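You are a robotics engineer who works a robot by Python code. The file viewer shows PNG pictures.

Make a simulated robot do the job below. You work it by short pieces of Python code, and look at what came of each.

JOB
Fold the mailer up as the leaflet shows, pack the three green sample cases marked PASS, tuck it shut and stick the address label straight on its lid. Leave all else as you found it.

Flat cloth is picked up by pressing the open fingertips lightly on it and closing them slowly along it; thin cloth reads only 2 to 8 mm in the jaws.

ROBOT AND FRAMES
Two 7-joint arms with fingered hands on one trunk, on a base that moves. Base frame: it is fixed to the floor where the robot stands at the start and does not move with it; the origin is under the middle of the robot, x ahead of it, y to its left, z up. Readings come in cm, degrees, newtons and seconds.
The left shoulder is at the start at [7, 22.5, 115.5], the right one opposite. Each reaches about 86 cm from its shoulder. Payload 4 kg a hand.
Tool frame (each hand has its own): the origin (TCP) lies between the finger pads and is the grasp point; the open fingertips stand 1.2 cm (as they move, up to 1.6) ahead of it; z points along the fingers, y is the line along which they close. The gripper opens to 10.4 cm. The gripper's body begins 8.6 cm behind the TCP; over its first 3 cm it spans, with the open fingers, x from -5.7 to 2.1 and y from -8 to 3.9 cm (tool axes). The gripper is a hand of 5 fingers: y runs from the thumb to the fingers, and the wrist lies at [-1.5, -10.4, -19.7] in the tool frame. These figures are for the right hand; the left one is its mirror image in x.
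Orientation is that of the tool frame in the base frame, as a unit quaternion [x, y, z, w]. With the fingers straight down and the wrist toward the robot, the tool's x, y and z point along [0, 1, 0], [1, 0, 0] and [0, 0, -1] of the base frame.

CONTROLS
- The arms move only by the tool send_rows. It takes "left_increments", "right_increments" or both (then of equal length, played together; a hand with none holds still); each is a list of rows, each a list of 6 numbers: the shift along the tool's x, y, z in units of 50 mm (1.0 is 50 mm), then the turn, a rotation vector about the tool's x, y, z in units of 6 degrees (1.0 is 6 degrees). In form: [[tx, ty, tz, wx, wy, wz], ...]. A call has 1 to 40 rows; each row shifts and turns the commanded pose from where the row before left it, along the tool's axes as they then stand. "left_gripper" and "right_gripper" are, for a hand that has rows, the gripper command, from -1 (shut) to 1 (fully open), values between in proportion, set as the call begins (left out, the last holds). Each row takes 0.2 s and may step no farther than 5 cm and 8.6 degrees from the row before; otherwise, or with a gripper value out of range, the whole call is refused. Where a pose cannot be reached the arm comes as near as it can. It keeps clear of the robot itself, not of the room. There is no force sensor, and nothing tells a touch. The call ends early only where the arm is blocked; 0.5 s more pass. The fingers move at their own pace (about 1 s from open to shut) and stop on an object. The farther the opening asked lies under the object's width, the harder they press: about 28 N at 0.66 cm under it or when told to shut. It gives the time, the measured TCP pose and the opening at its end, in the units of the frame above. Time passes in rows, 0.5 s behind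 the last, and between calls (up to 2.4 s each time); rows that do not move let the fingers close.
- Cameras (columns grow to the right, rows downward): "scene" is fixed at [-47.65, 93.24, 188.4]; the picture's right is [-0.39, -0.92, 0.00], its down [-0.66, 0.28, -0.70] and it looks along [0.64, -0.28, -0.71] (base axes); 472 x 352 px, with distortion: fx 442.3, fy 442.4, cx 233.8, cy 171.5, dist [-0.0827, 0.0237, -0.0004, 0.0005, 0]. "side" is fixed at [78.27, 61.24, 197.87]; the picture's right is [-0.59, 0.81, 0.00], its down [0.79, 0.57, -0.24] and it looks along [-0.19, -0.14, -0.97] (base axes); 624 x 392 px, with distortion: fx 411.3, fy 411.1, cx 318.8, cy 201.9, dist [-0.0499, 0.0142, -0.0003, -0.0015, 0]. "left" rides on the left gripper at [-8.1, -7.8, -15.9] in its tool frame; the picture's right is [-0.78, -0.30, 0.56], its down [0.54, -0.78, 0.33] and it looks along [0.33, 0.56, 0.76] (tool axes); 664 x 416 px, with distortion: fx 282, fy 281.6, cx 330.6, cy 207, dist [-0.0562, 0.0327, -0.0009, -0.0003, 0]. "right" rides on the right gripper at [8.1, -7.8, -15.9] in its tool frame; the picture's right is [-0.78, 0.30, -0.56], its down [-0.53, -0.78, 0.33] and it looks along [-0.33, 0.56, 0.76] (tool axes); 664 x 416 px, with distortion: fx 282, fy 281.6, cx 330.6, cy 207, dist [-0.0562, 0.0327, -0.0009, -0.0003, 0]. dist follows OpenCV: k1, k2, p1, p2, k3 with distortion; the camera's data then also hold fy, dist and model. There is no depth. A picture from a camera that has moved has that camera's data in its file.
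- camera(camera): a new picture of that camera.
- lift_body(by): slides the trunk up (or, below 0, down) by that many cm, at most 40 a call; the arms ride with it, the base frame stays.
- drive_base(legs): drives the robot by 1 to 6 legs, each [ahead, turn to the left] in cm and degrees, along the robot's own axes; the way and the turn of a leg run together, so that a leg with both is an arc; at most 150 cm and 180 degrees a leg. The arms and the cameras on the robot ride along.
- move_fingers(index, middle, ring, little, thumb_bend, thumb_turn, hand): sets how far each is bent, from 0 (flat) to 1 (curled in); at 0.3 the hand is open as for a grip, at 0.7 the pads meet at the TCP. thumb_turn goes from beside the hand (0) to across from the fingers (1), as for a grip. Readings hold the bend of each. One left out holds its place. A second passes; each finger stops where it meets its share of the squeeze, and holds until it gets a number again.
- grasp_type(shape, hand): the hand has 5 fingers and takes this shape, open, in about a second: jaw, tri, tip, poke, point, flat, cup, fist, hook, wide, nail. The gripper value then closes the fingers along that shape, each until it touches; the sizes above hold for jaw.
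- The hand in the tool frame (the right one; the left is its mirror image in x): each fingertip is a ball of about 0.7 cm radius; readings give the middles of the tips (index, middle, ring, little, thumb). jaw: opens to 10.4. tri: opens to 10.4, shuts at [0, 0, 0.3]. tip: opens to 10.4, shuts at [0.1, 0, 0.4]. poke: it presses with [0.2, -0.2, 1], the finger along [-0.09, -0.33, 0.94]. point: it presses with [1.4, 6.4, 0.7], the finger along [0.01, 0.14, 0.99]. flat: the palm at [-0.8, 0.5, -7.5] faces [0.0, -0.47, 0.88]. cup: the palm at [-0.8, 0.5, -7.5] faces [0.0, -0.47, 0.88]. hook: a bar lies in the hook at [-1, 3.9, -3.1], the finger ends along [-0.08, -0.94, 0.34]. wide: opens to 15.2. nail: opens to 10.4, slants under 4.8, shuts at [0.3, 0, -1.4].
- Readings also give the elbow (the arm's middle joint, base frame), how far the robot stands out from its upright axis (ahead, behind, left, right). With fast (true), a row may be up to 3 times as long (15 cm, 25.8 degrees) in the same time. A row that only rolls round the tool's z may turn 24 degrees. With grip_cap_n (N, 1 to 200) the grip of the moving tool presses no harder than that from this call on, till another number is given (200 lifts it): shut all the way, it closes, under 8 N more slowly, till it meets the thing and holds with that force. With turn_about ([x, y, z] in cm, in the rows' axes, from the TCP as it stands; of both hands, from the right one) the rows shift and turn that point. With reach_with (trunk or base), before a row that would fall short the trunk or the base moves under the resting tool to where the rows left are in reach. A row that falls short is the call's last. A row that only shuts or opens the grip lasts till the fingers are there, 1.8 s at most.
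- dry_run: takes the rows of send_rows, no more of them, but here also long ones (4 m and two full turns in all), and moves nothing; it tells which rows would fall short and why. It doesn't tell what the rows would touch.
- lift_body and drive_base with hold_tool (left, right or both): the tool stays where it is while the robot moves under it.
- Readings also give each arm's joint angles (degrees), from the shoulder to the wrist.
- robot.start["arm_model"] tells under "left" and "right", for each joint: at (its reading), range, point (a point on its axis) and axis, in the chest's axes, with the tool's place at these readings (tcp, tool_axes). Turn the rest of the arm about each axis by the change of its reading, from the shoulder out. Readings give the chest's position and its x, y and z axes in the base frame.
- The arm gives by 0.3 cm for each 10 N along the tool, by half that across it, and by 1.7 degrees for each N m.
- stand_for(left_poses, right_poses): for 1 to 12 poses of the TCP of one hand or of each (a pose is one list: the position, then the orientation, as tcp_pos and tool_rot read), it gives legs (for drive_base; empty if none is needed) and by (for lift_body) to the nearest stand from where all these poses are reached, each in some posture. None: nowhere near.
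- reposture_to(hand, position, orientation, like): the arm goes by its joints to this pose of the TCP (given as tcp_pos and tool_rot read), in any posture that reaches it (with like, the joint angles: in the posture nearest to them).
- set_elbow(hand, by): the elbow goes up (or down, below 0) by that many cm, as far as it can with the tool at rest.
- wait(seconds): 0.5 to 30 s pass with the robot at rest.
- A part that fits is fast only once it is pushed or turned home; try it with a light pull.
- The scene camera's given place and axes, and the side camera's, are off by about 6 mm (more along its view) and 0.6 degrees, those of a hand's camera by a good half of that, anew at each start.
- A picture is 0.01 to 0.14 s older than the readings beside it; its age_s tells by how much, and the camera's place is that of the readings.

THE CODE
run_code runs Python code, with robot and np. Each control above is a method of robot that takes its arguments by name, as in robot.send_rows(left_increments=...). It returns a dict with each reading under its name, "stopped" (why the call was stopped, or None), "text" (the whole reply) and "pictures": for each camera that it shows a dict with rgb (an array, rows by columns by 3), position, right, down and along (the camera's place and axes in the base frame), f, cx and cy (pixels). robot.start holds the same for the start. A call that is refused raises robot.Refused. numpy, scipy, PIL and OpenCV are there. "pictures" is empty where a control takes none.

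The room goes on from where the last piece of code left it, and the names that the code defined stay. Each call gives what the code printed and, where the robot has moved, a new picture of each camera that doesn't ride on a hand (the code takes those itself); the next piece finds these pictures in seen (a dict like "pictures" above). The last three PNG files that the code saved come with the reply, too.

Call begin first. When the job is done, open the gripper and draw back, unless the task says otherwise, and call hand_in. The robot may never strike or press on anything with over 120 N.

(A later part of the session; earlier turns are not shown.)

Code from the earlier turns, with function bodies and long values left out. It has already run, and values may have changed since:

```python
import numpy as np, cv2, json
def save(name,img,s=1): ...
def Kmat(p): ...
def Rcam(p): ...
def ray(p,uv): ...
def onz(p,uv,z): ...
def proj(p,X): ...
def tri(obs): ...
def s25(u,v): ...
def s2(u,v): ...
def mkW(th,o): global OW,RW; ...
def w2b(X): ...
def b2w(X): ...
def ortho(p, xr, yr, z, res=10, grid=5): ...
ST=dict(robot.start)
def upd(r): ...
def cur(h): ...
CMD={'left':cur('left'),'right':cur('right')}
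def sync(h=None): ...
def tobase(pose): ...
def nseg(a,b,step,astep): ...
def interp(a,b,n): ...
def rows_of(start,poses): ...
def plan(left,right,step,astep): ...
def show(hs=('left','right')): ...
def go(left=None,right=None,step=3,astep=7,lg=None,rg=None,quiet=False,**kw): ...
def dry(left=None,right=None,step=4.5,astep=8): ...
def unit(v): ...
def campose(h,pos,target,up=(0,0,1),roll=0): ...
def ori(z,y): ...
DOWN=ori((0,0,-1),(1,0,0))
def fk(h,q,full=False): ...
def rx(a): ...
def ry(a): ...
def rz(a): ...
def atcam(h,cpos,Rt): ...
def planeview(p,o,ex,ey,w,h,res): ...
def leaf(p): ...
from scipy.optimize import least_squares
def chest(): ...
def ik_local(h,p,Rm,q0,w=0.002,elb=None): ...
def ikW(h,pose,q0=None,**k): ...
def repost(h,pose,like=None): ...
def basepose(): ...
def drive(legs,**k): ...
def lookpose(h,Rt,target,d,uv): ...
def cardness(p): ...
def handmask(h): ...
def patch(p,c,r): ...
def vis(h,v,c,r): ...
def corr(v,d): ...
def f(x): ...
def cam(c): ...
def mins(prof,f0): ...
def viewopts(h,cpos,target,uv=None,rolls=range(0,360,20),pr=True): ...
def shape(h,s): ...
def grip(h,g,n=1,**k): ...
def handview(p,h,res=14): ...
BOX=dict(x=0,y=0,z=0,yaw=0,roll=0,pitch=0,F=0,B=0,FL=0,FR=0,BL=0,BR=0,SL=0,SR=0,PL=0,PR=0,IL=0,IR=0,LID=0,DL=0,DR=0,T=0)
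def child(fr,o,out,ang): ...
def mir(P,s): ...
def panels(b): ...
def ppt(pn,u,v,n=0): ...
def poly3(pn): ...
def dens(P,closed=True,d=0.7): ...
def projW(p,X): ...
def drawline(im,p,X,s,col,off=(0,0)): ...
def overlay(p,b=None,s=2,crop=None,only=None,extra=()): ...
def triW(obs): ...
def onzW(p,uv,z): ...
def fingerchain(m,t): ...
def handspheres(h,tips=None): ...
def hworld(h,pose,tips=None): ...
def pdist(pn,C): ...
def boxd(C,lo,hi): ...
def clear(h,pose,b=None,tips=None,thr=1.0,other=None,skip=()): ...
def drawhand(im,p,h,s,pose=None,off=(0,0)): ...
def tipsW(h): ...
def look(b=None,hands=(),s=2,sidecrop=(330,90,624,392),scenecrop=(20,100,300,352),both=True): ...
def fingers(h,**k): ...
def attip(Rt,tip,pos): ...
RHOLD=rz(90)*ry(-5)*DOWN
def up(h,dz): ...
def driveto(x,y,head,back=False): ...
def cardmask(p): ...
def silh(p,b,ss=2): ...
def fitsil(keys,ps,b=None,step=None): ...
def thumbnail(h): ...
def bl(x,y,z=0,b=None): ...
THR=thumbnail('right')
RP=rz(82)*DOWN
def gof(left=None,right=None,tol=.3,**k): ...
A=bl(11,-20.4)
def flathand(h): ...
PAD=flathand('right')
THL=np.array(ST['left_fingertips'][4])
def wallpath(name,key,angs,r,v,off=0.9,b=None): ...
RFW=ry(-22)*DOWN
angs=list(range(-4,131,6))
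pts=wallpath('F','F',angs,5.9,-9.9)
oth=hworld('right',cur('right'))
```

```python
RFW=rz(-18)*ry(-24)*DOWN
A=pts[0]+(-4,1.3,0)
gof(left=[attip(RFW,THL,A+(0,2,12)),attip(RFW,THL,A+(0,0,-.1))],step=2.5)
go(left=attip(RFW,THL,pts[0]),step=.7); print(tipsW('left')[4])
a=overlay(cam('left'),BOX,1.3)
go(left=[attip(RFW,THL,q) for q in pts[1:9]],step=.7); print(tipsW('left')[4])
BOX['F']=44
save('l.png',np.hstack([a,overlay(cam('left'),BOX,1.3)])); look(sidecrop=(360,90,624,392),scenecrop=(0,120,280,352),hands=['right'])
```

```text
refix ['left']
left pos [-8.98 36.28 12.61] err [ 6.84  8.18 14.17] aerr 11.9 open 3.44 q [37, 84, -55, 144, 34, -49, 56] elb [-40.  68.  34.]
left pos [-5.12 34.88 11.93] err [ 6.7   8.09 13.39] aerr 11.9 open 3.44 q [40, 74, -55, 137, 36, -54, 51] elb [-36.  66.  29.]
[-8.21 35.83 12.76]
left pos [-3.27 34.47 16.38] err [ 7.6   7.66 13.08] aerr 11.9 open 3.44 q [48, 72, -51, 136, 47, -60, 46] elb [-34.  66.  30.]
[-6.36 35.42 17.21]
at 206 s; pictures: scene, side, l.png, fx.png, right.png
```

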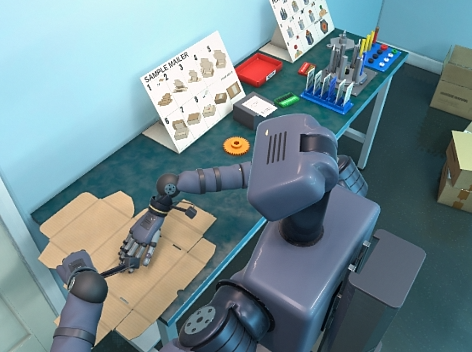

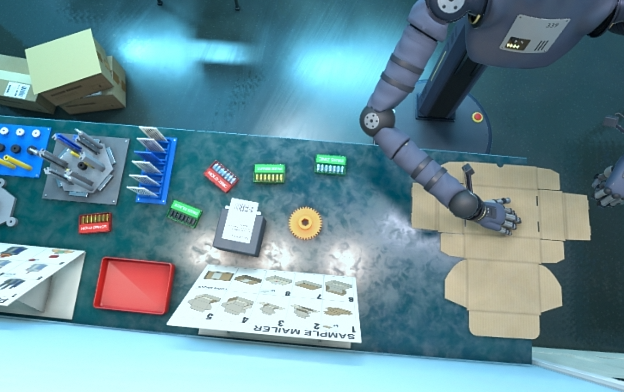

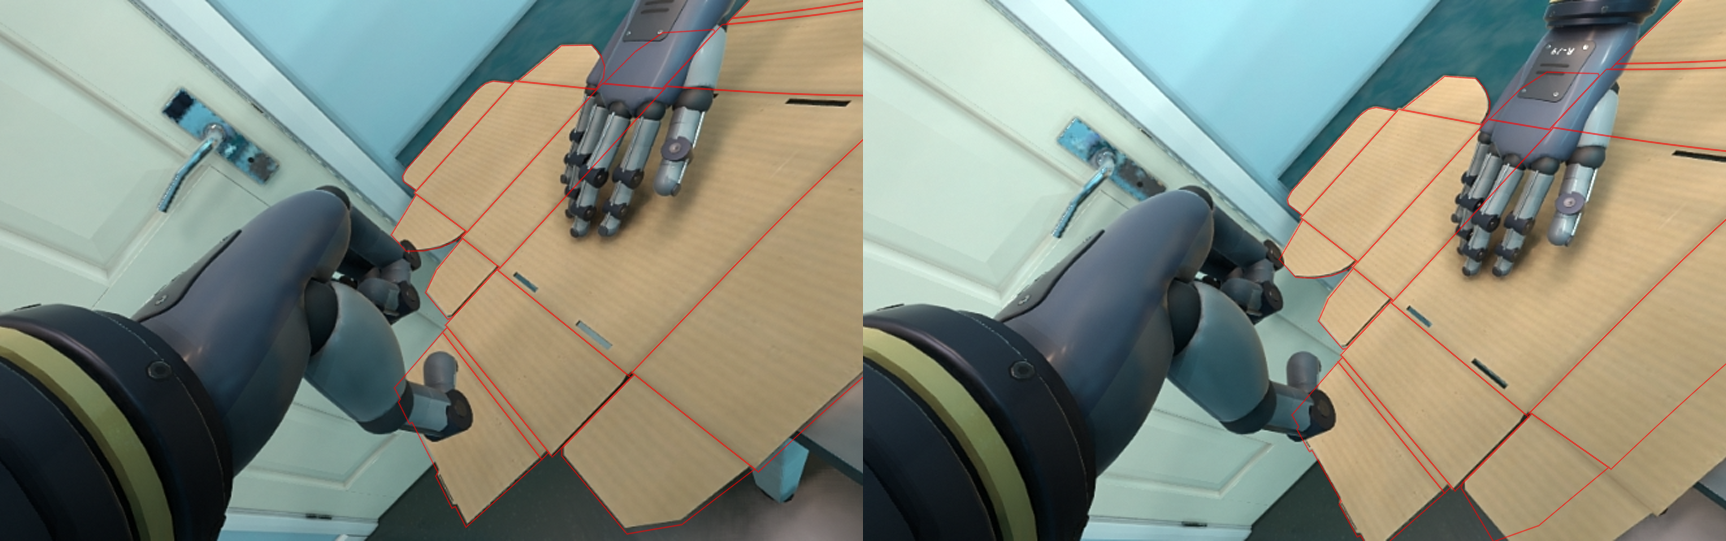

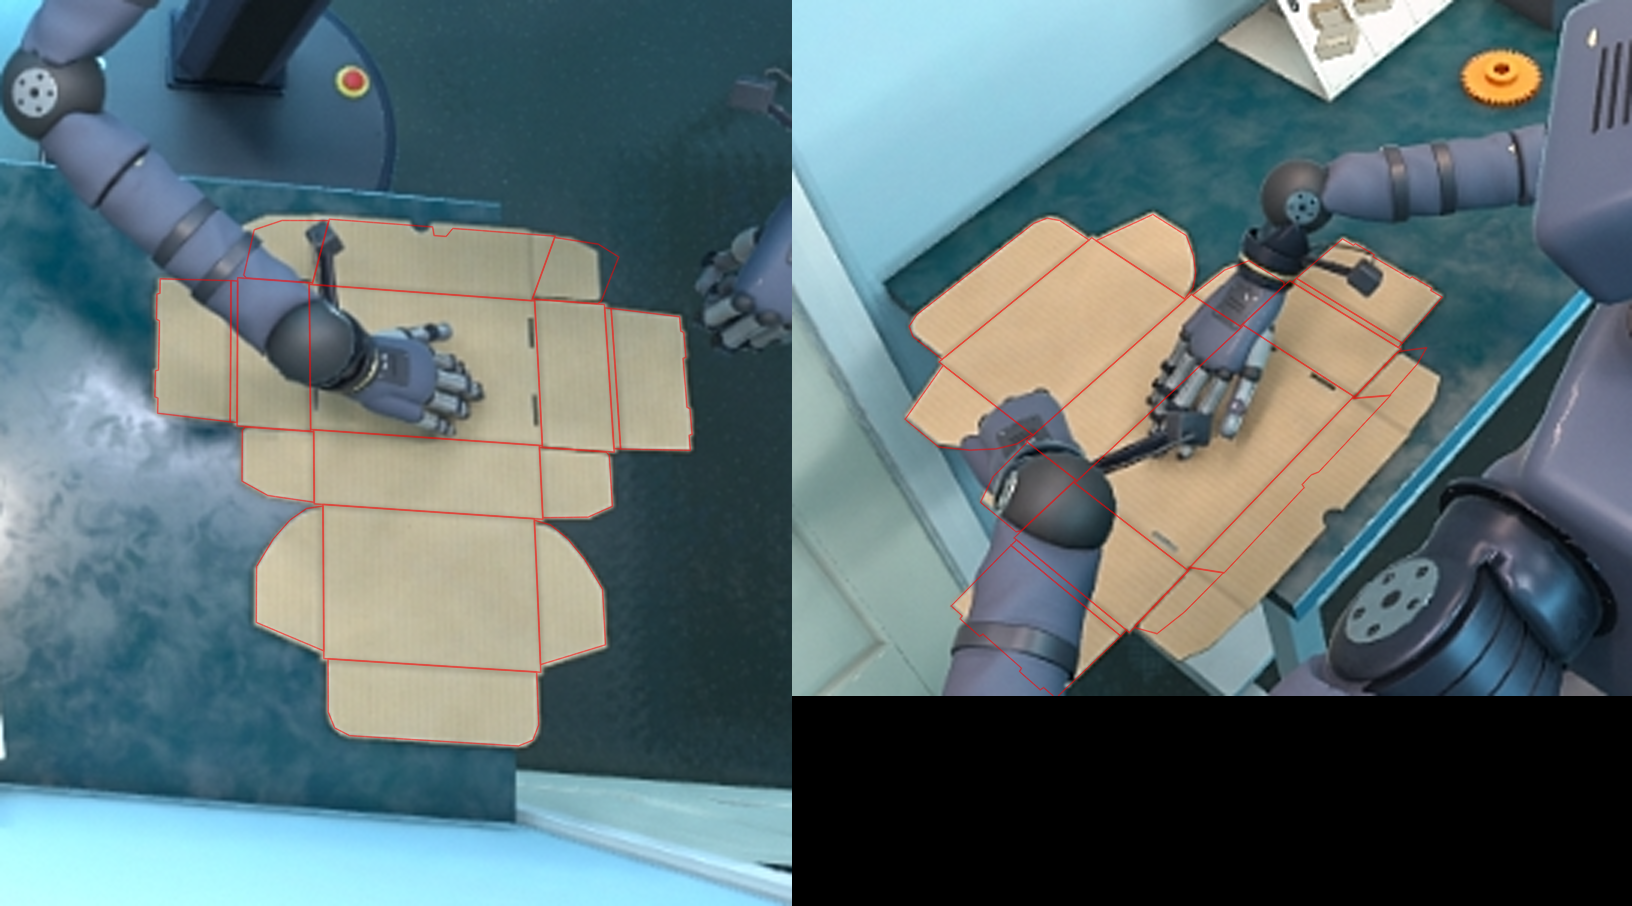

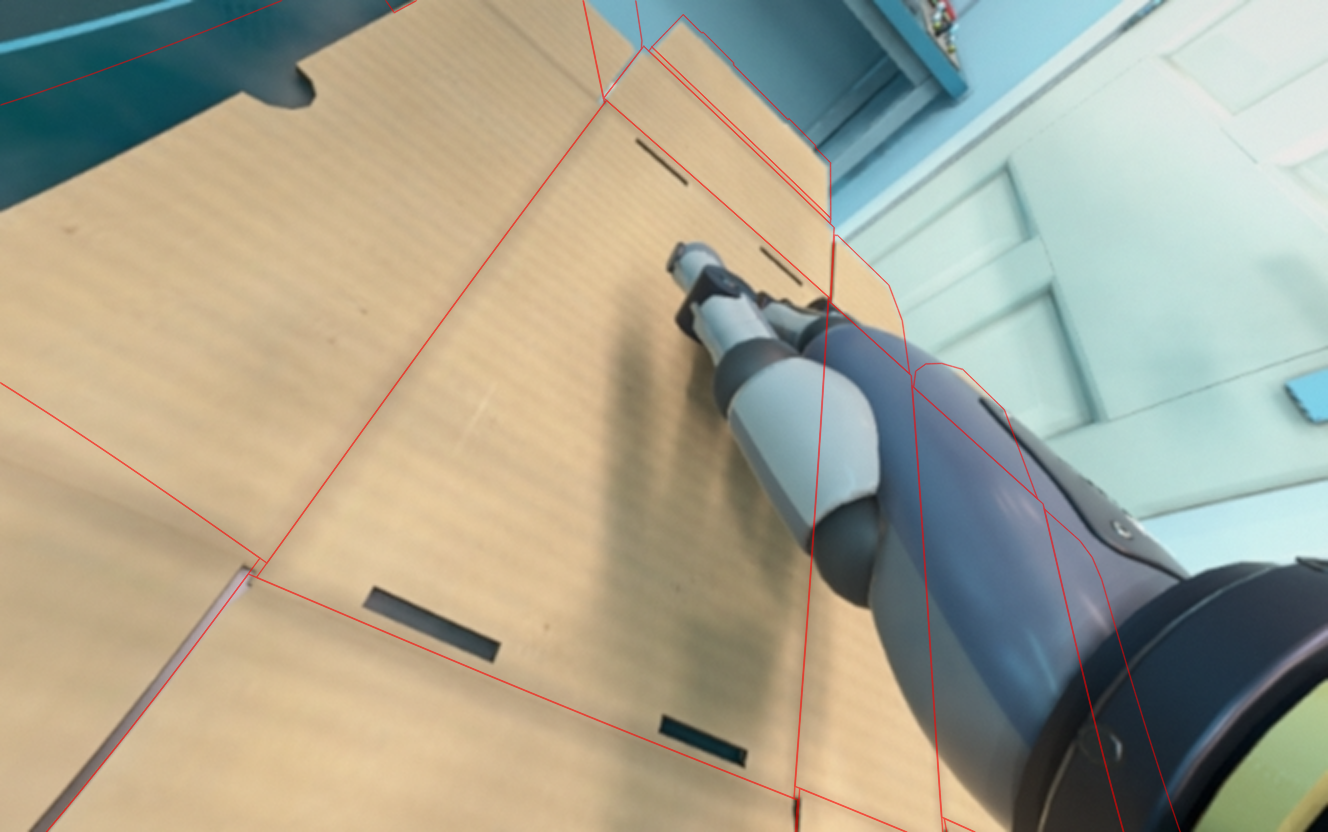

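```python
BOX['F']=0; sync('left')
class Short(Exception): pass
LAST={}
def go(left=None,right=None,step=3,astep=7,lg=None,rg=None,quiet=False,maxerr=1.5,check=True,**kw):
    out=plan(left,right,step,astep); n=len(next(iter(out.values())))
    for s in range(0,n,40):
        args={h+'_increments':rows_of(CMD[h],out[h][s:s+40]) for h in out}
        if check:
            d=robot.dry_run(**args); LAST['dry']=d
            if 'every row is in reach' not in d['text']: print(d['text']); raise Short('dry run')
        args.update(kw)
        if lg is not None: args['left_gripper']=lg
        if rg is not None: args['right_gripper']=rg
        r=upd(robot.send_rows(**args)); LAST['r']=r
        for h in out: CMD[h]=out[h][s:s+40][-1]
        bad=[h for h in out if np.linalg.norm(cur(h)[0]-CMD[h][0])>maxerr or np.degrees((cur(h)[1].inv()*CMD[h][1]).magnitude())>5]
        if r['stopped'] or bad:
            print('STOPPED',r['stopped'],bad,[l for l in r['text'].split('\n') if not l.startswith(('left_','right_','chest','stands','robot x','trunk'))]); show(out.keys())
            for h in (out if r['stopped'] else bad): sync(h)
            raise Short('short')
    if not quiet: show(out.keys())
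    return True
def drive(legs,hold=None):
    keep={h:CMD[h] for h in CMD if hold in(h,'both')}
    r=upd(robot.drive_base(legs=legs,**({'hold_tool':hold} if hold else {}))); sync(); print('stopped',r['stopped'],'base W',np.round(basepose(),1))
    for h in keep: print('held',h,cur(h)[0]-keep[h][0])
go(right=up('right',2),quiet=True)
drive([[-7,0]],hold='both')
gof(right=attip(RHOLD,PAD,bl(3,3.5,1.8)))
go(right=attip(RHOLD,PAD,bl(3,3.5,-0.2)),step=.5); print(tipsW('right'))
dry(left=[attip(RFW,THL,A+(0,2,7)),attip(RFW,THL,A+(0,0,-.1))]+[attip(RFW,THL,q) for q in pts])
```

```text
stopped None base W [-57.   12.1   1. ]
held left [ 0.19 -0.08 -0.07]
held right [0.12 0.04 0.02]
right pos [ 0.17 12.86 -0.1 ] err [0.05 0.04 0.01] aerr 0.2 open 3.99 q [54, 18, -59, 68, 85, -66, -56] elb [-23. -18.  19.]
right pos [ 0.12 12.9  -1.71] err [0.01 0.08 0.4 ] aerr 1.0 open 3.95 q [52, 17, -58, 66, 86, -64, -59] elb [-24. -18.  18.]
[[-0.82 21.38  0.56]
 [ 1.3  22.61  0.43]
 [ 3.07 21.29  0.31]
 [ 5.24 19.25  1.65]
 [-4.   18.1   3.59]]
every row is in reach
left fingertips at the last pose, as now bent (base frame): [[17.1, 96.4, 90.6], [17.2, 97.9, 89.7], [16.3, 99.4, 90.3], [15.7, 100.4, 90.8], [16.5, 96.7, 85.7]]
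at 211 s; pictures: scene, side
```

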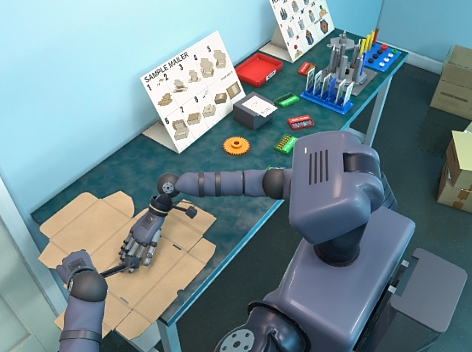

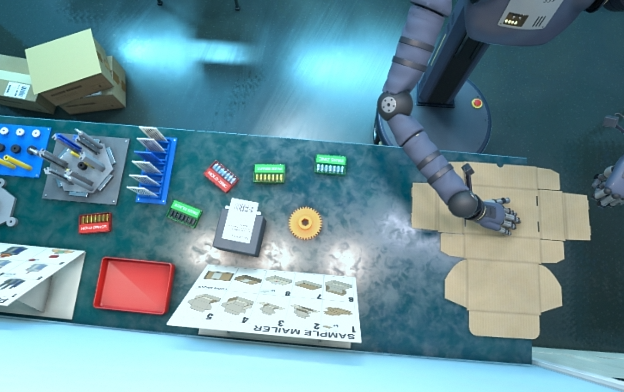

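```python
gof(left=[attip(RFW,THL,A+(0,2,7)),attip(RFW,THL,A+(0,0,-.1))],step=2.5)
go(left=attip(RFW,THL,pts[0]),step=.7); print(tipsW('left')[4])
a=overlay(cam('left'),BOX,1.3)
go(left=[attip(RFW,THL,q) for q in pts[1:9]],step=.7); print(tipsW('left')[4])
BOX['F']=44
def lk(**k): look(sidecrop=(360,90,624,392),scenecrop=(0,100,280,352),**k)
save('l.png',np.hstack([a,overlay(cam('left'),BOX,1.3)])); lk(hands=['right'])
```

```text
left pos [-16.11  28.04  -1.42] err [-0.29 -0.06  0.14] aerr 0.1 open 3.4 q [10, 58, -60, 130, -23, -48, 74] elb [-46.  62.  18.]
left pos [-12.09  26.89  -1.42] err [-0.27  0.1   0.04] aerr 0.1 open 3.4 q [18, 53, -62, 125, -16, -48, 70] elb [-44.  60.  17.]
[-15.3   27.78  -1.28]
left pos [-11.35  26.81   3.26] err [-0.48  0.   -0.04] aerr 0.2 open 3.49 q [23, 55, -60, 131, -8, -53, 66] elb [-42.  61.  19.]
[-14.57  27.75   3.32]
at 217 s; pictures: scene, side, l.png, fx.png, right.png
```

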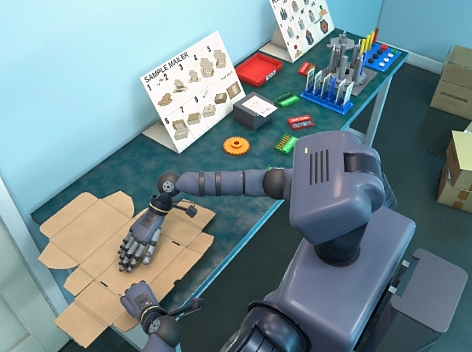

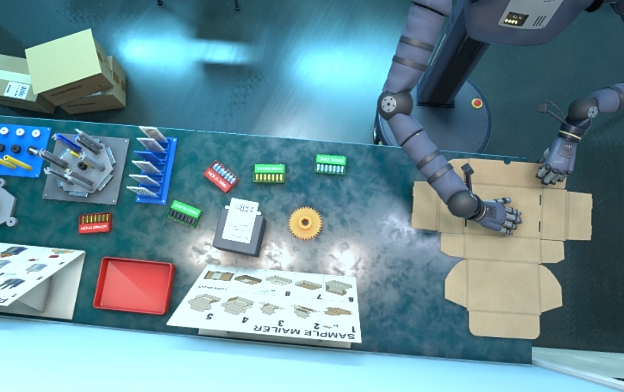

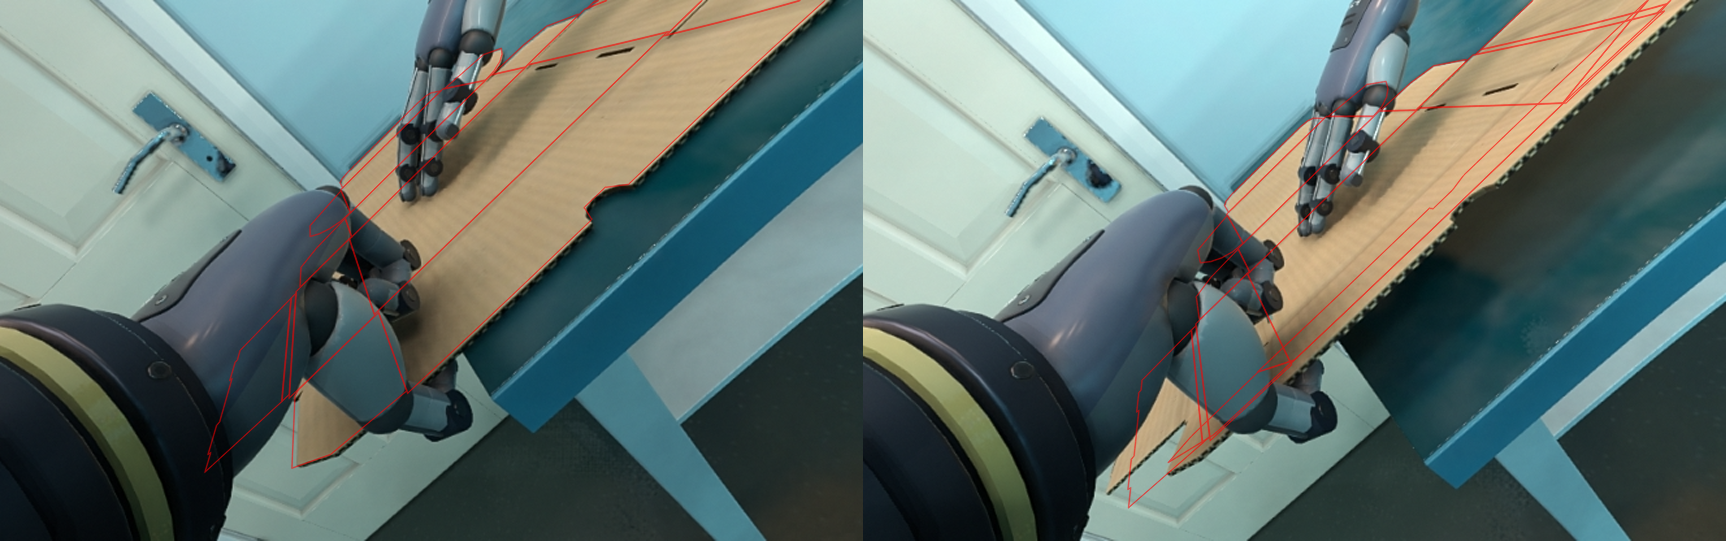

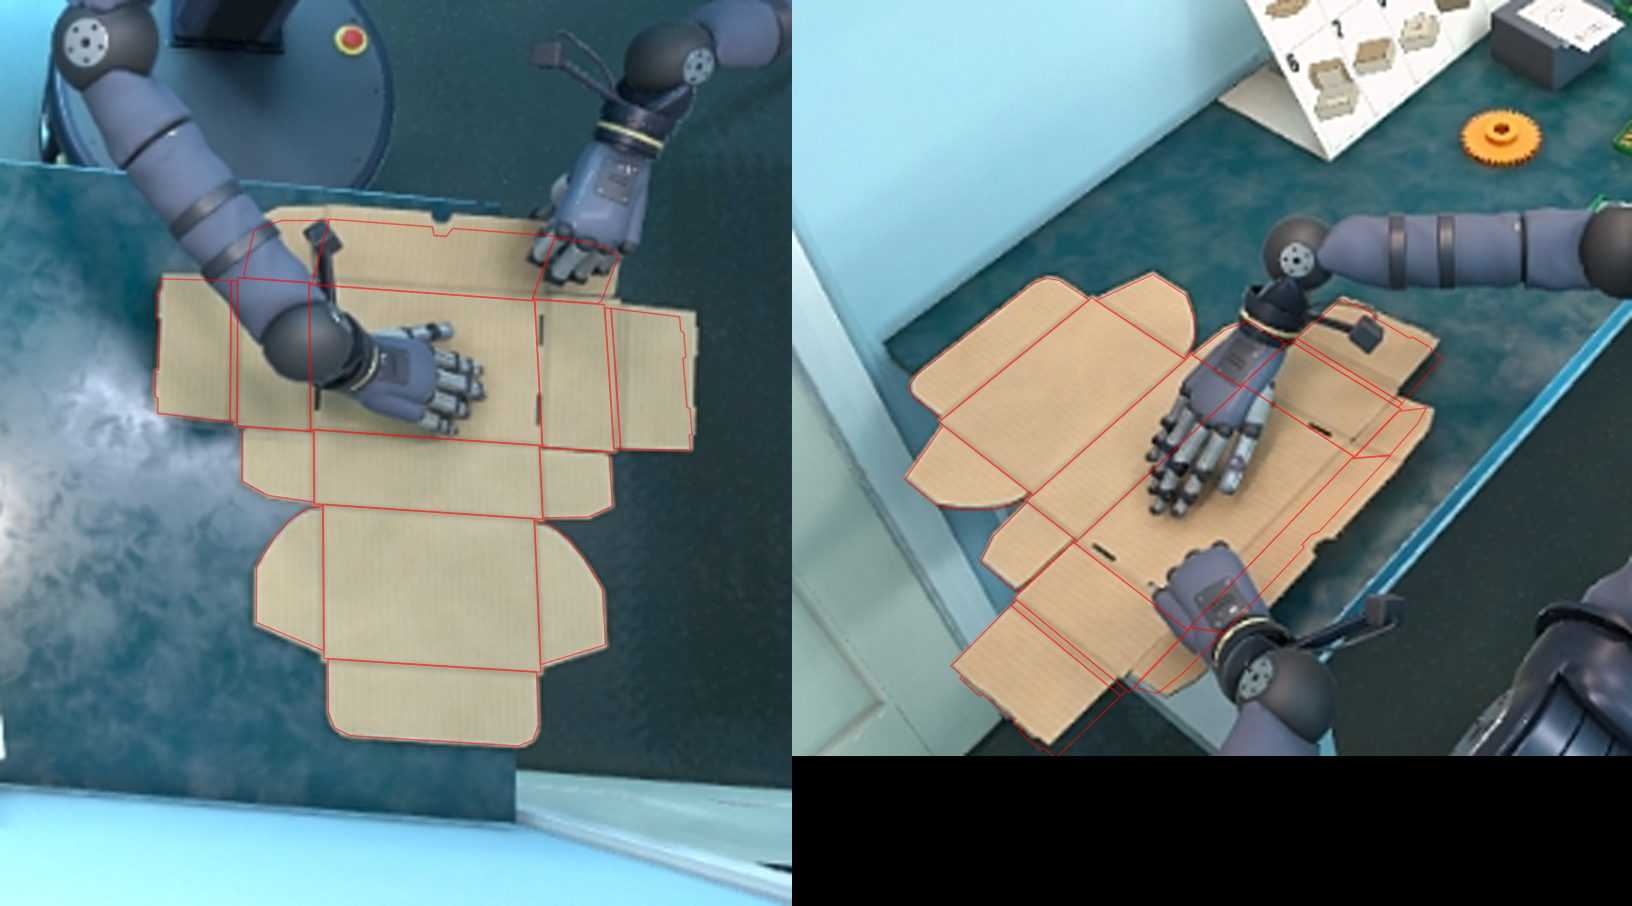

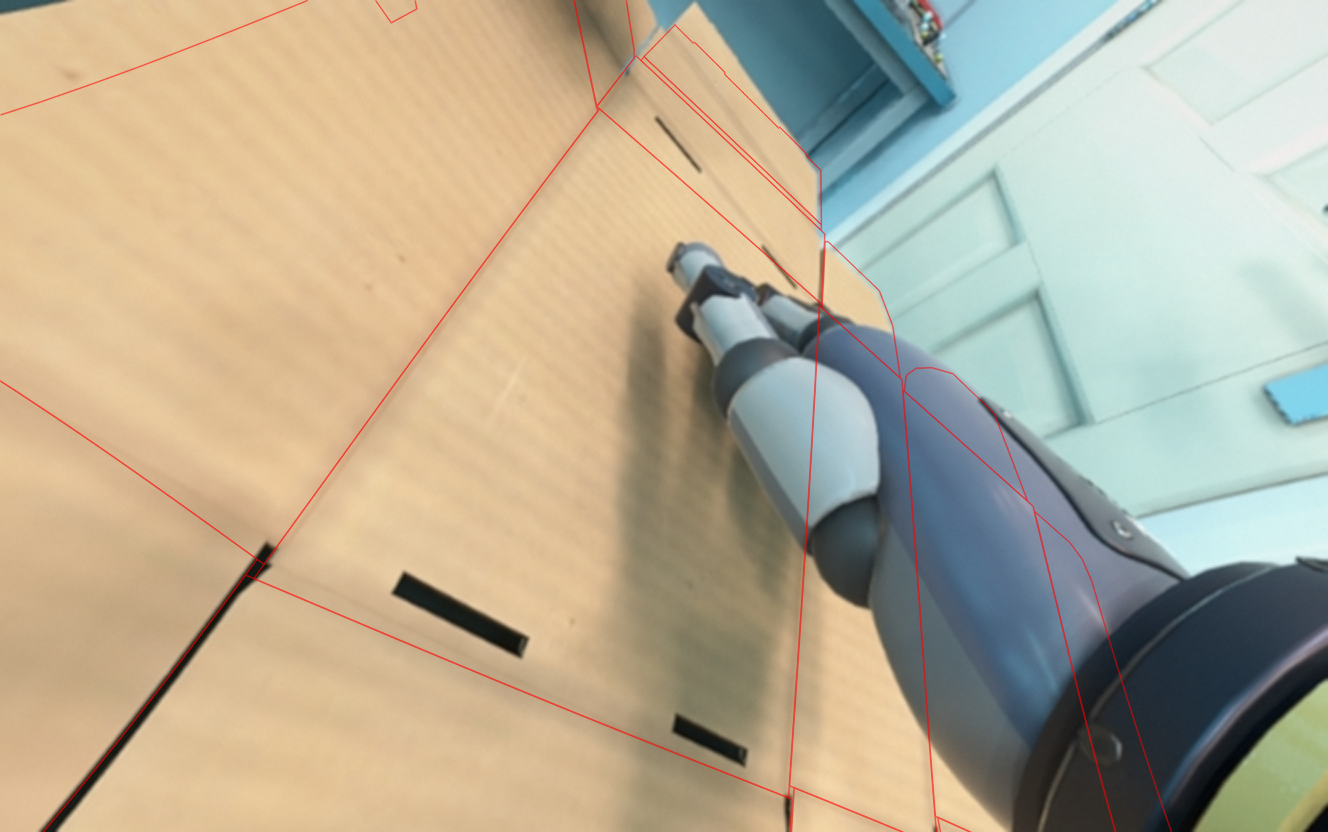

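```python
go(left=[attip(RFW,THL,q) for q in pts[7::-1]],step=1,quiet=True)
a=overlay(cam('left'),dict(BOX,F=0),1.3)
go(right=[attip(RHOLD,PAD,bl(3,3.5,1.8)),attip(RHOLD,PAD,bl(-1.8,3.5,2.2))],step=1.5,quiet=True)
b=overlay(cam('left'),dict(BOX,F=0),1.3)
go(right=attip(RHOLD,PAD,bl(-1.8,3.5,-0.4)),step=.5); print(tipsW('right'))
go(left=[attip(RFW,THL,q) for q in pts[1:11]],step=.7); print(tipsW('left')[4],angs[10]); print(tipsW('right'))
BOX['F']=54
save('l.png',np.hstack([b,overlay(cam('left'),BOX,1.3)])); lk(hands=['right'])
```

```text
right pos [-4.62 12.98 -1.85] err [0.06 0.23 0.46] aerr 1.0 open 3.91 q [47, 23, -59, 80, 82, -62, -51] elb [-26. -21.  16.]
[[-5.72 21.87  1.12]
 [-3.61 22.7   0.37]
 [-1.54 21.35  0.37]
 [ 0.48 19.34  1.51]
 [-8.75 18.14  3.47]]
left pos [-10.49  26.87   4.12] err [-0.45  0.05 -0.12] aerr 0.3 open 3.59 q [25, 55, -60, 131, -4, -53, 64] elb [-41.  61.  19.]
[-13.7   27.83   4.11] 56
[[-5.5  21.88  1.71]
 [-3.38 22.72  0.99]
 [-1.32 21.37  0.97]
 [ 0.69 19.33  2.08]
 [-8.54 18.11  3.98]]
at 225 s; pictures: scene, side, l.png, fx.png, right.png
```

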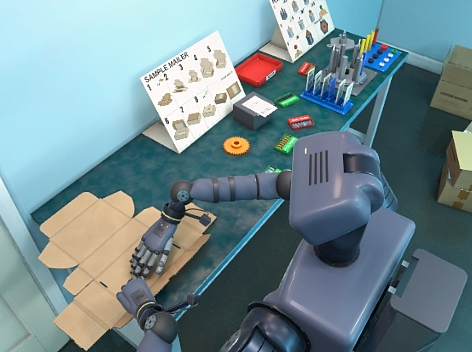

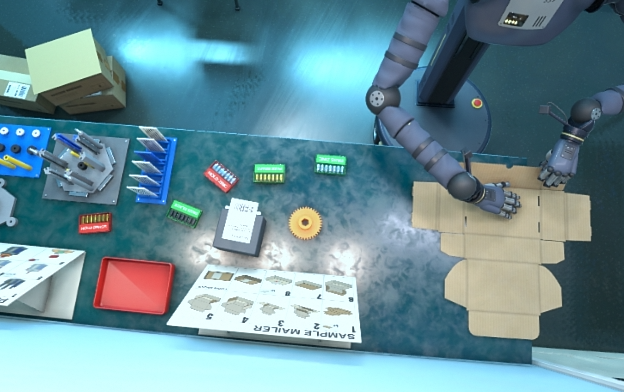

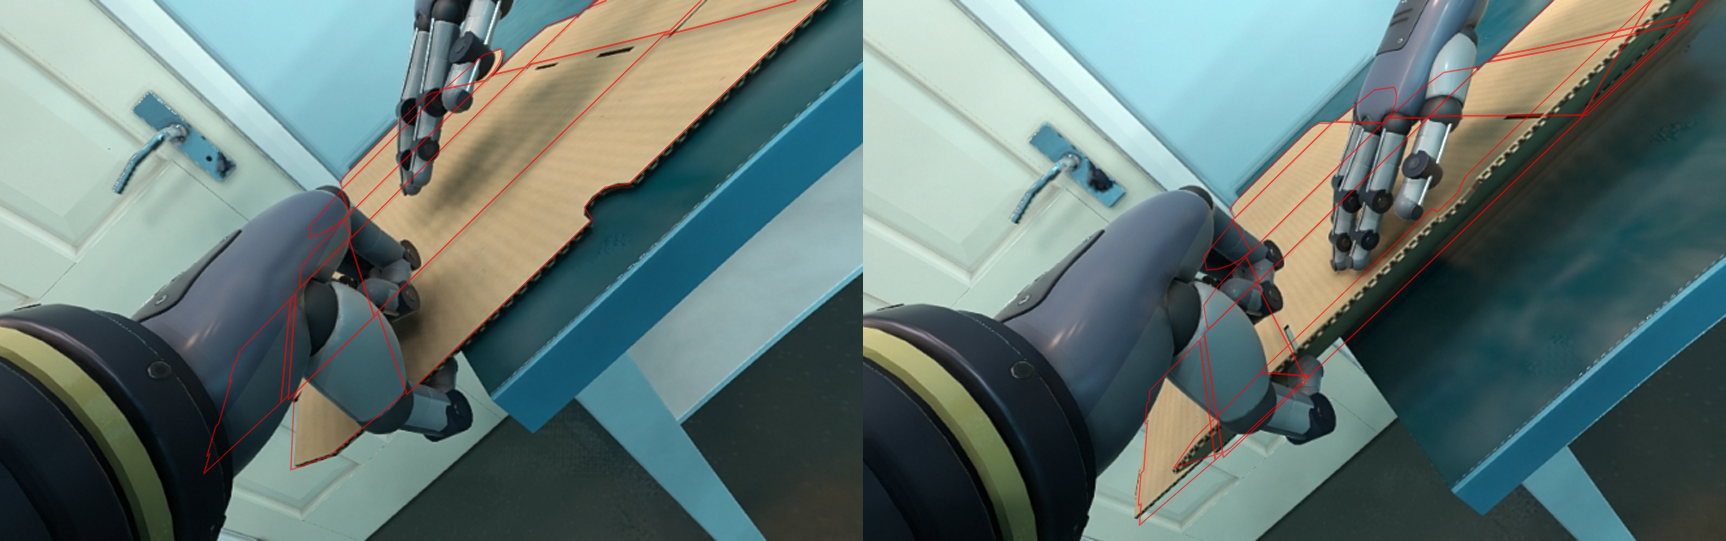

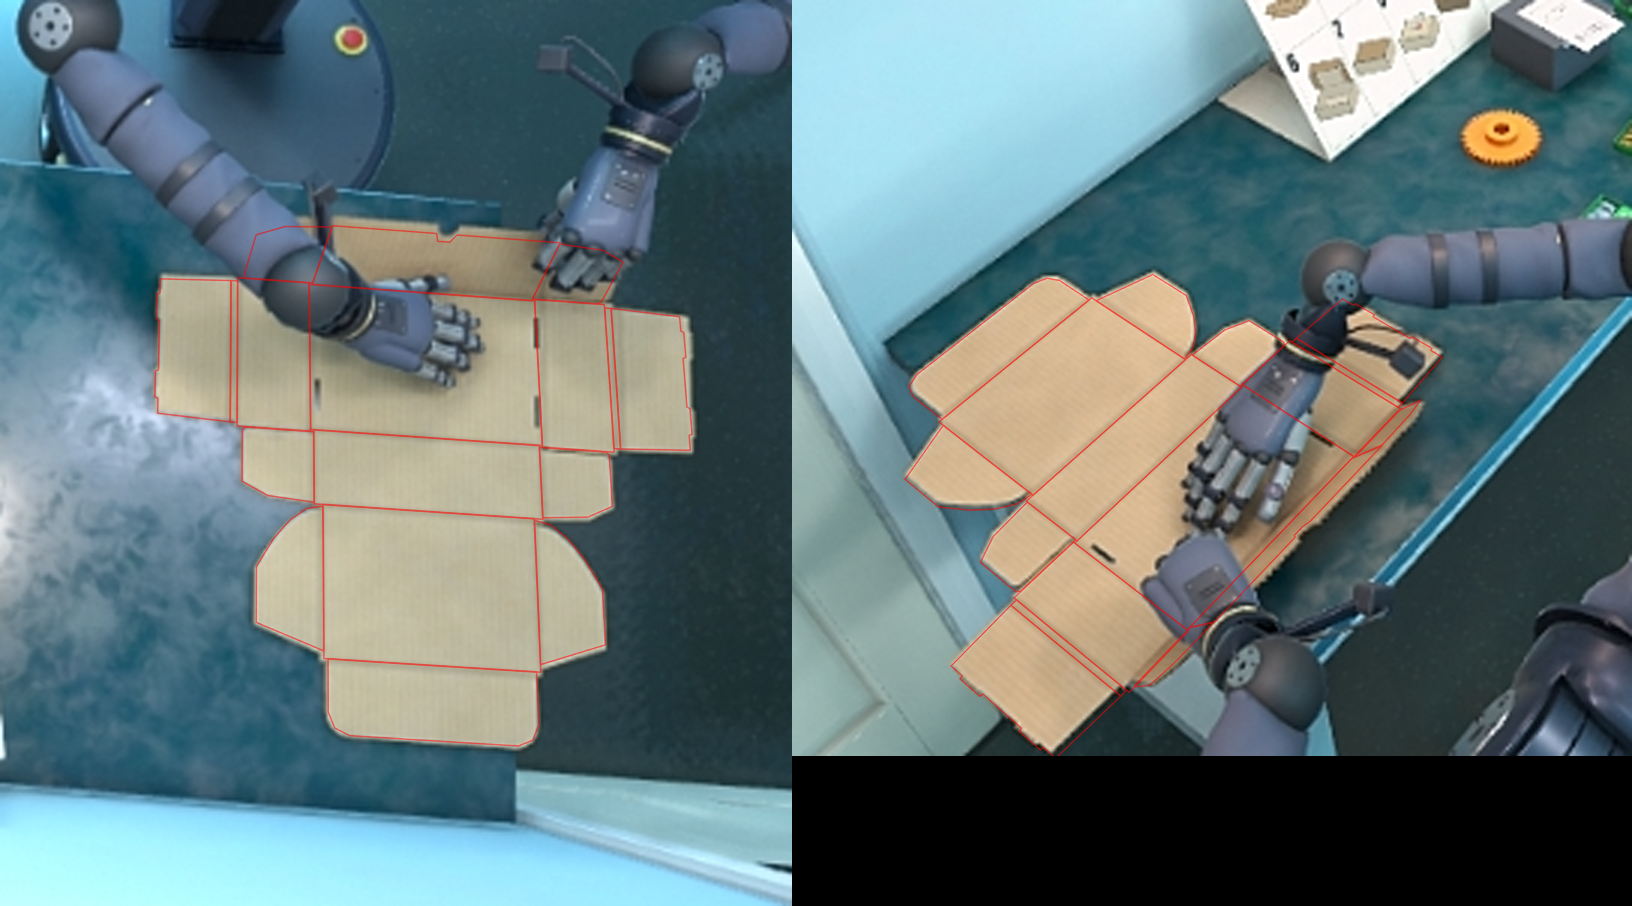

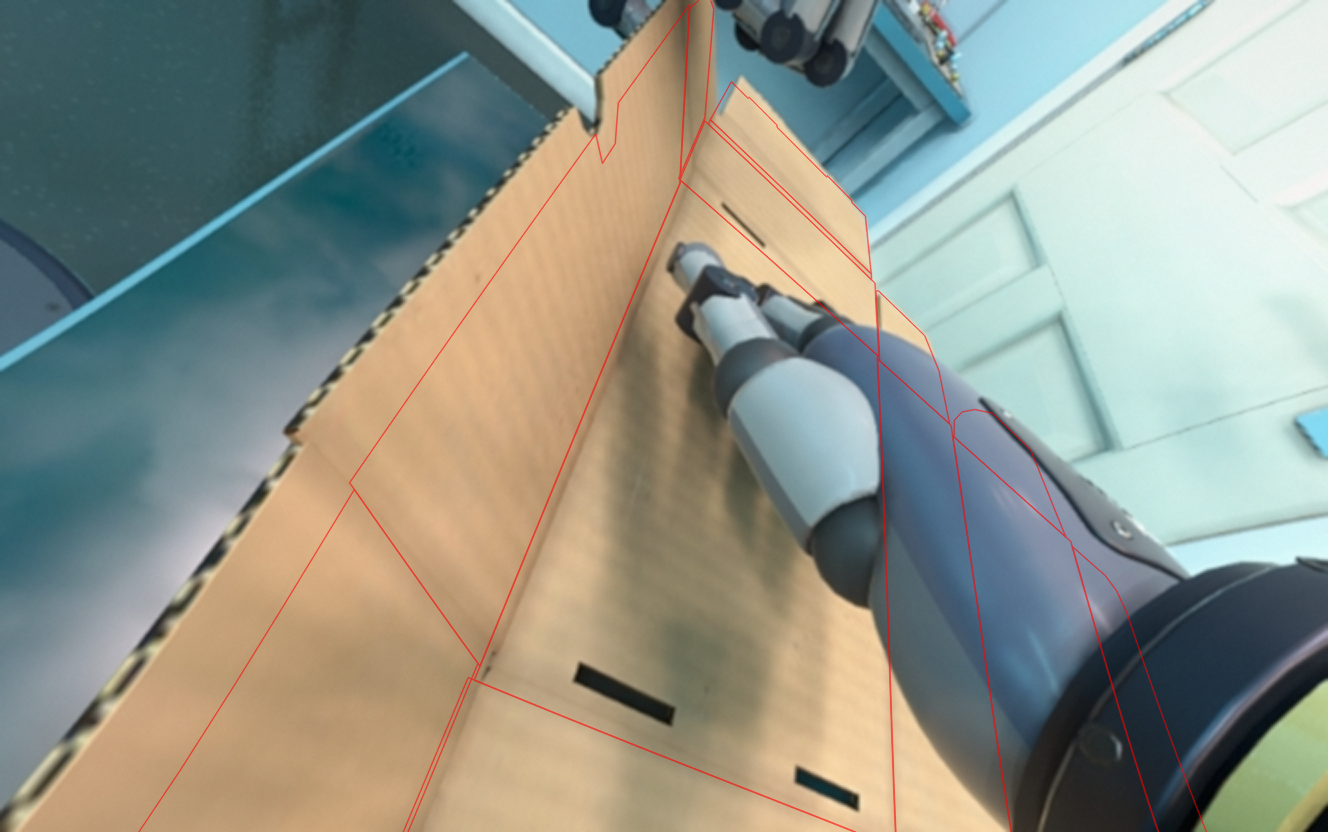

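```python
go(right=attip(RHOLD,PAD,bl(-1.8,3.5,-0.7)),step=.5,quiet=True)
go(left=[attip(RFW,THL,q) for q in pts[11:16]],step=.7); print(tipsW('left')[4],angs[15]); print(tipsW('right'))
def fitpts(keys,obs,b=None):
    "obs: (pic,panel,(u,v),pixel)"
    b=dict(BOX if b is None else b)
    def f(x):
        pn=panels(dict(b,**dict(zip(keys,x)))); return np.concatenate([projW(p,ppt(pn[n],*uv))[0]-px for p,n,uv,px in obs])
    r=least_squares(f,[b[k] for k in keys]); o={k:round(float(v),2) for k,v in zip(keys,r.x)}; print(o,'res',r.fun.round(1)); return o
BOX['F']=80; a=overlay(cam('right'),BOX,1.3)
go(left=[attip(RFW,THL,q) for q in pts[14:3:-1]],step=1); upd(robot.wait(seconds=1))
BOX.update(fitsil(['F'],[cam('right')],dict(BOX,F=40)))
save('r.png',np.hstack([a,overlay(cam('right'),BOX,1.3)])); lk(hands=['left'])
```

```text
left pos [-7.57 26.93  5.68] err [-0.26  0.06  0.01] aerr 0.3 open 3.61 q [30, 54, -59, 128, 2, -53, 61] elb [-39.  61.  19.]
[-10.82  27.83   5.75] 86
[[-5.72 21.86  1.08]
 [-3.61 22.69  0.5 ]
 [-1.65 21.32  0.3 ]
 [ 0.47 19.28  1.44]
 [-8.66 18.11  3.32]]
left pos [-12.22  26.74   1.03] err [-0.37 -0.05  0.01] aerr 0.3 open 3.41 q [19, 55, -61, 129, -12, -51, 68] elb [-43.  61.  18.]
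{'F': 31.48} 21347
at 231 s; pictures: scene, side, r.png, fx.png, left.png
```

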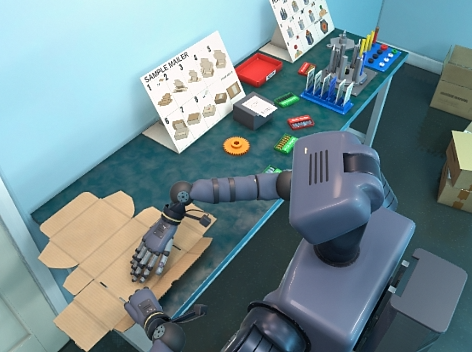

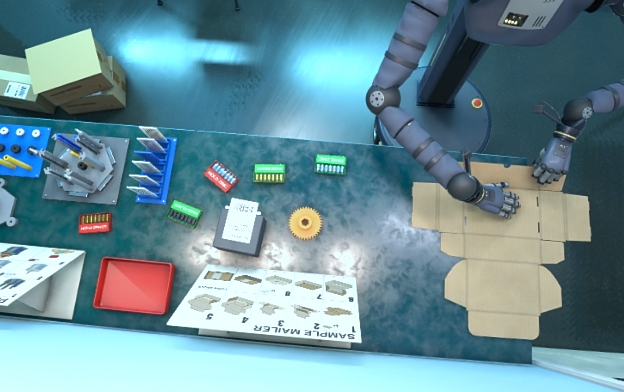

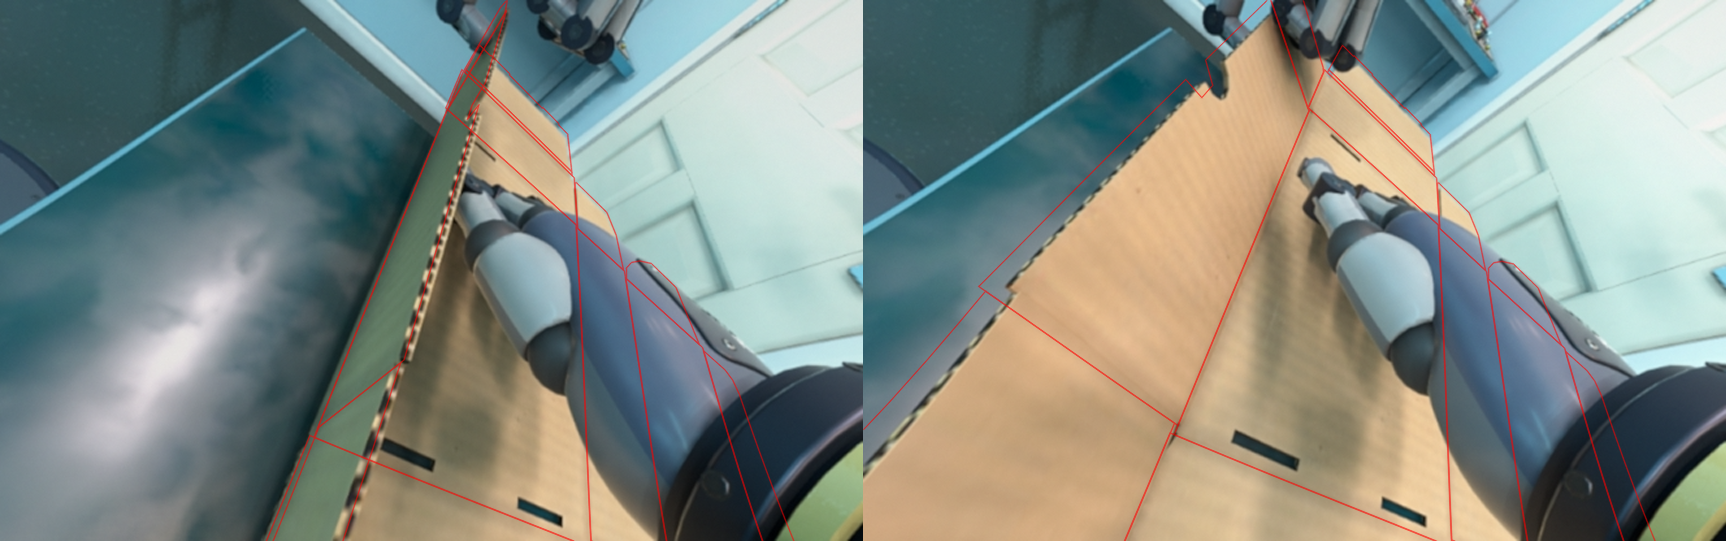

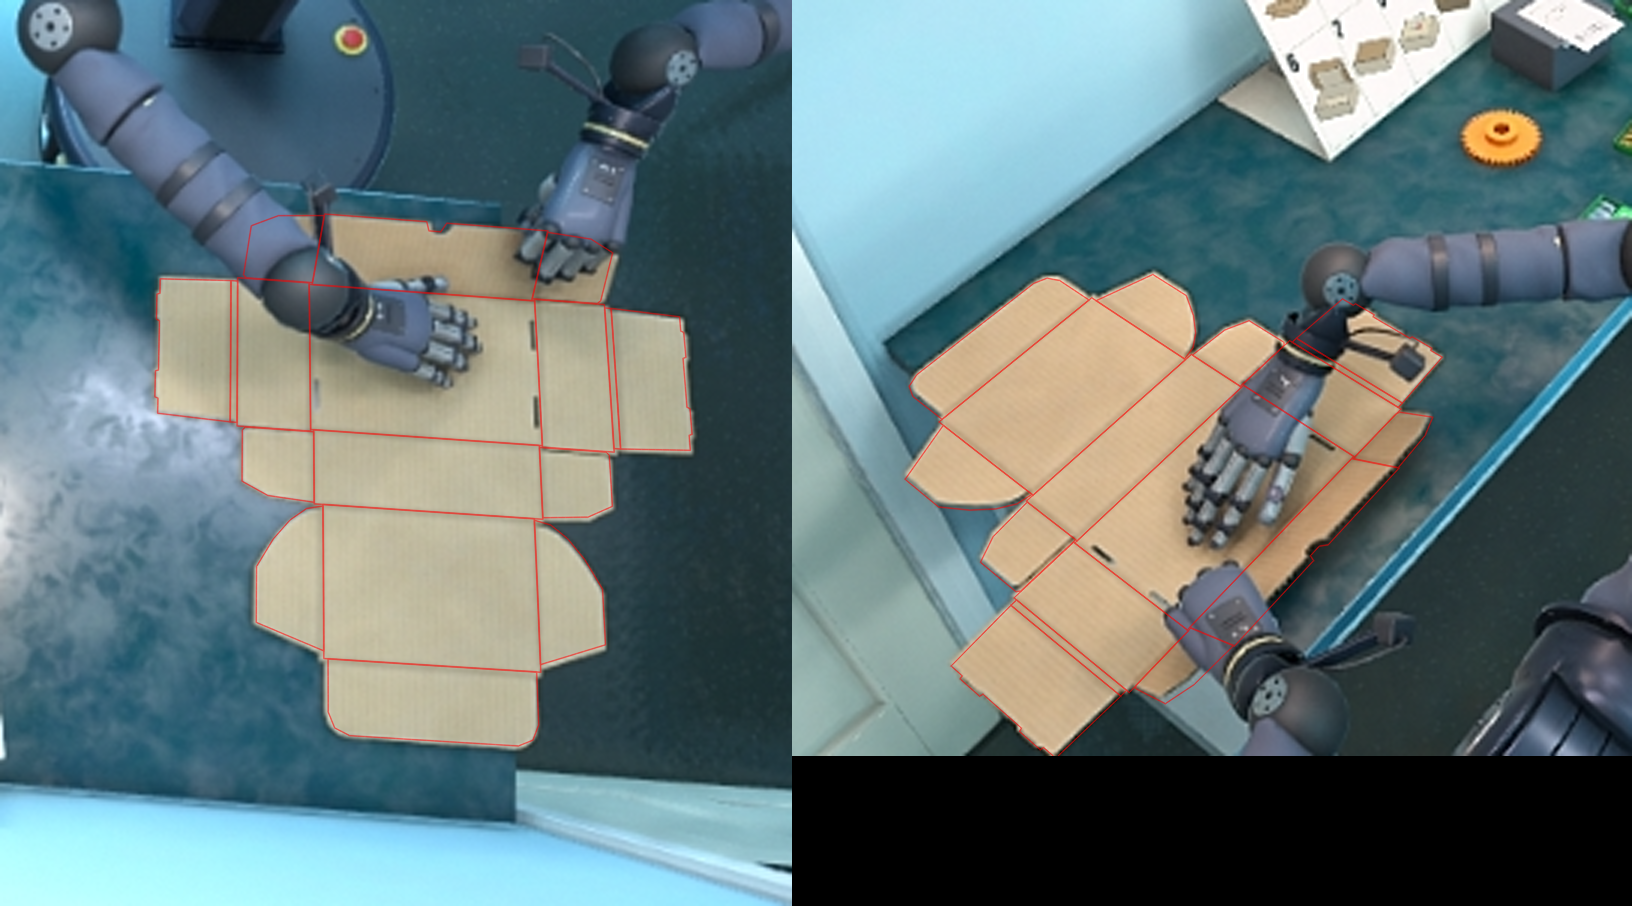

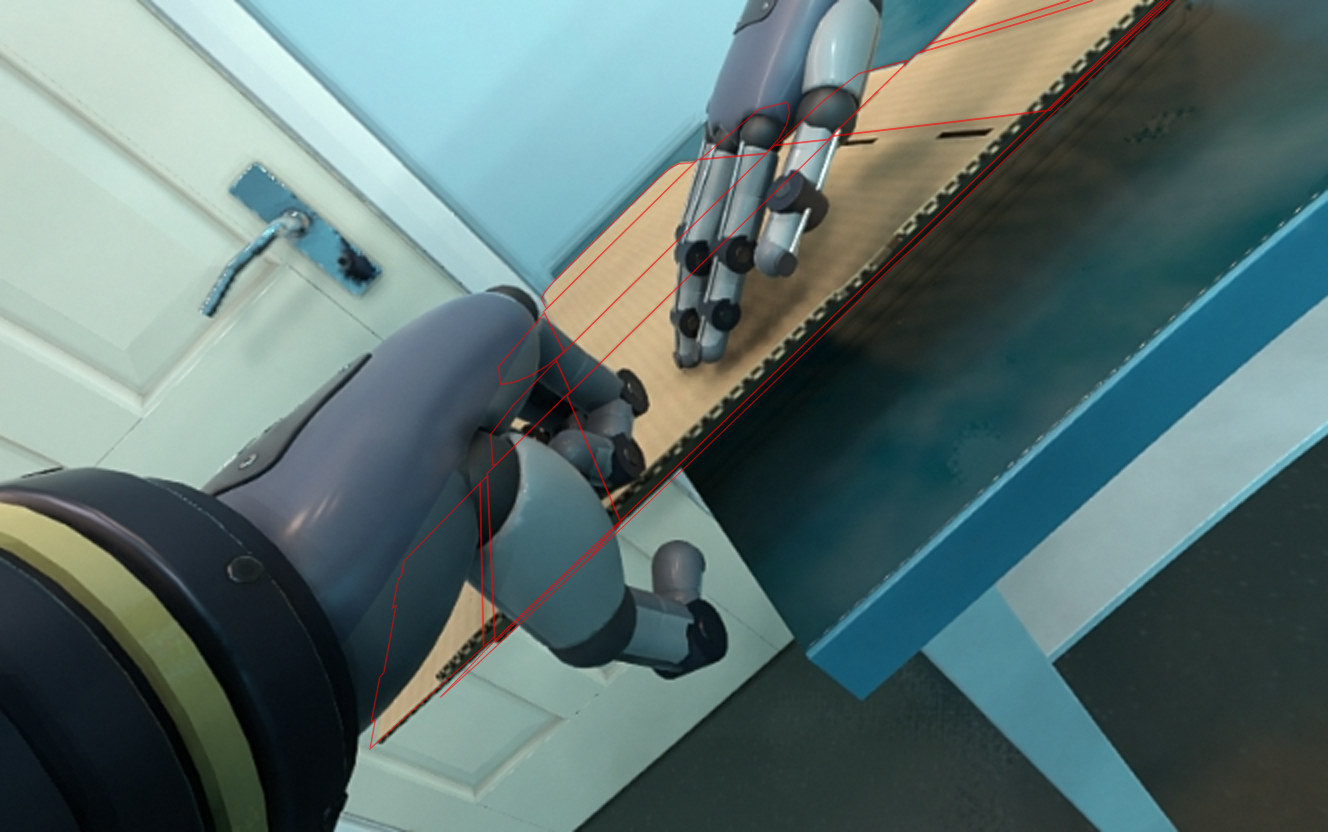

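```python
go(left=attip(RFW,THL,pts[6]),step=1,quiet=True)
go(right=[attip(RHOLD,PAD,bl(-1.8,3.5,1.8)),attip(RHOLD,PAD,bl(2.8,3.5,3))],step=1.5,quiet=True)
fingers('right',thumb_turn=.55,thumb_bend=.9); t=fingers('right',thumb_turn=.55,thumb_bend=.9); print(t)
go(right=attip(RHOLD,PAD,bl(2.8,3.5,-0.7)),step=.5); print(tipsW('right'))
angs=list(range(30,145,5)); pts=wallpath('F','F',angs,5.7,-9.6)
oth=hworld('right',cur('right'))
for a,q in list(zip(angs,pts))[-7::2]:
    P=attip(RFW,THL,q); print(a,q,clear('left',P,dict(BOX,F=a),thr=1.5,other=oth,skip=('thT',)),clear('right',cur('right'),dict(BOX,F=a),thr=2.5).get('F'))
```

```text
[[ 1.08  9.16 -2.03]
 [-1.13  9.78 -1.13]
 [-3.01  8.44 -1.2 ]
 [-5.12  6.67 -2.66]
 [ 4.48  2.84 -3.08]]
right pos [ 0.03 12.98 -1.81] err [0.12 0.17 0.8 ] aerr 1.8 open 5.9 q [51, 17, -57, 66, 86, -64, -60] elb [-24. -18.  18.]
[[-1.11 21.84  1.26]
 [ 1.11 22.57  0.47]
 [ 3.03 21.31  0.37]
 [ 5.09 19.31  1.67]
 [-4.52 15.28  1.46]]
110 [-8.1  27.5   5.66] {'F': ('th', 0.9), 'FL': ('th', 1.3)} None
120 [-7.13 27.51  5.39] {'F': ('th', 0.8), 'FL': ('th', 1.3)} ('th', 2.0)
130 [-6.23 27.53  4.94] {'F': ('th', 0.8), 'FL': ('th', 1.3)} ('th', 0.8)
140 [-5.41 27.54  4.35] {'F': ('th', 0.7), 'FL': ('th', 1.3)} ('th', -0.3)
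at 239 s; pictures: scene, side
```

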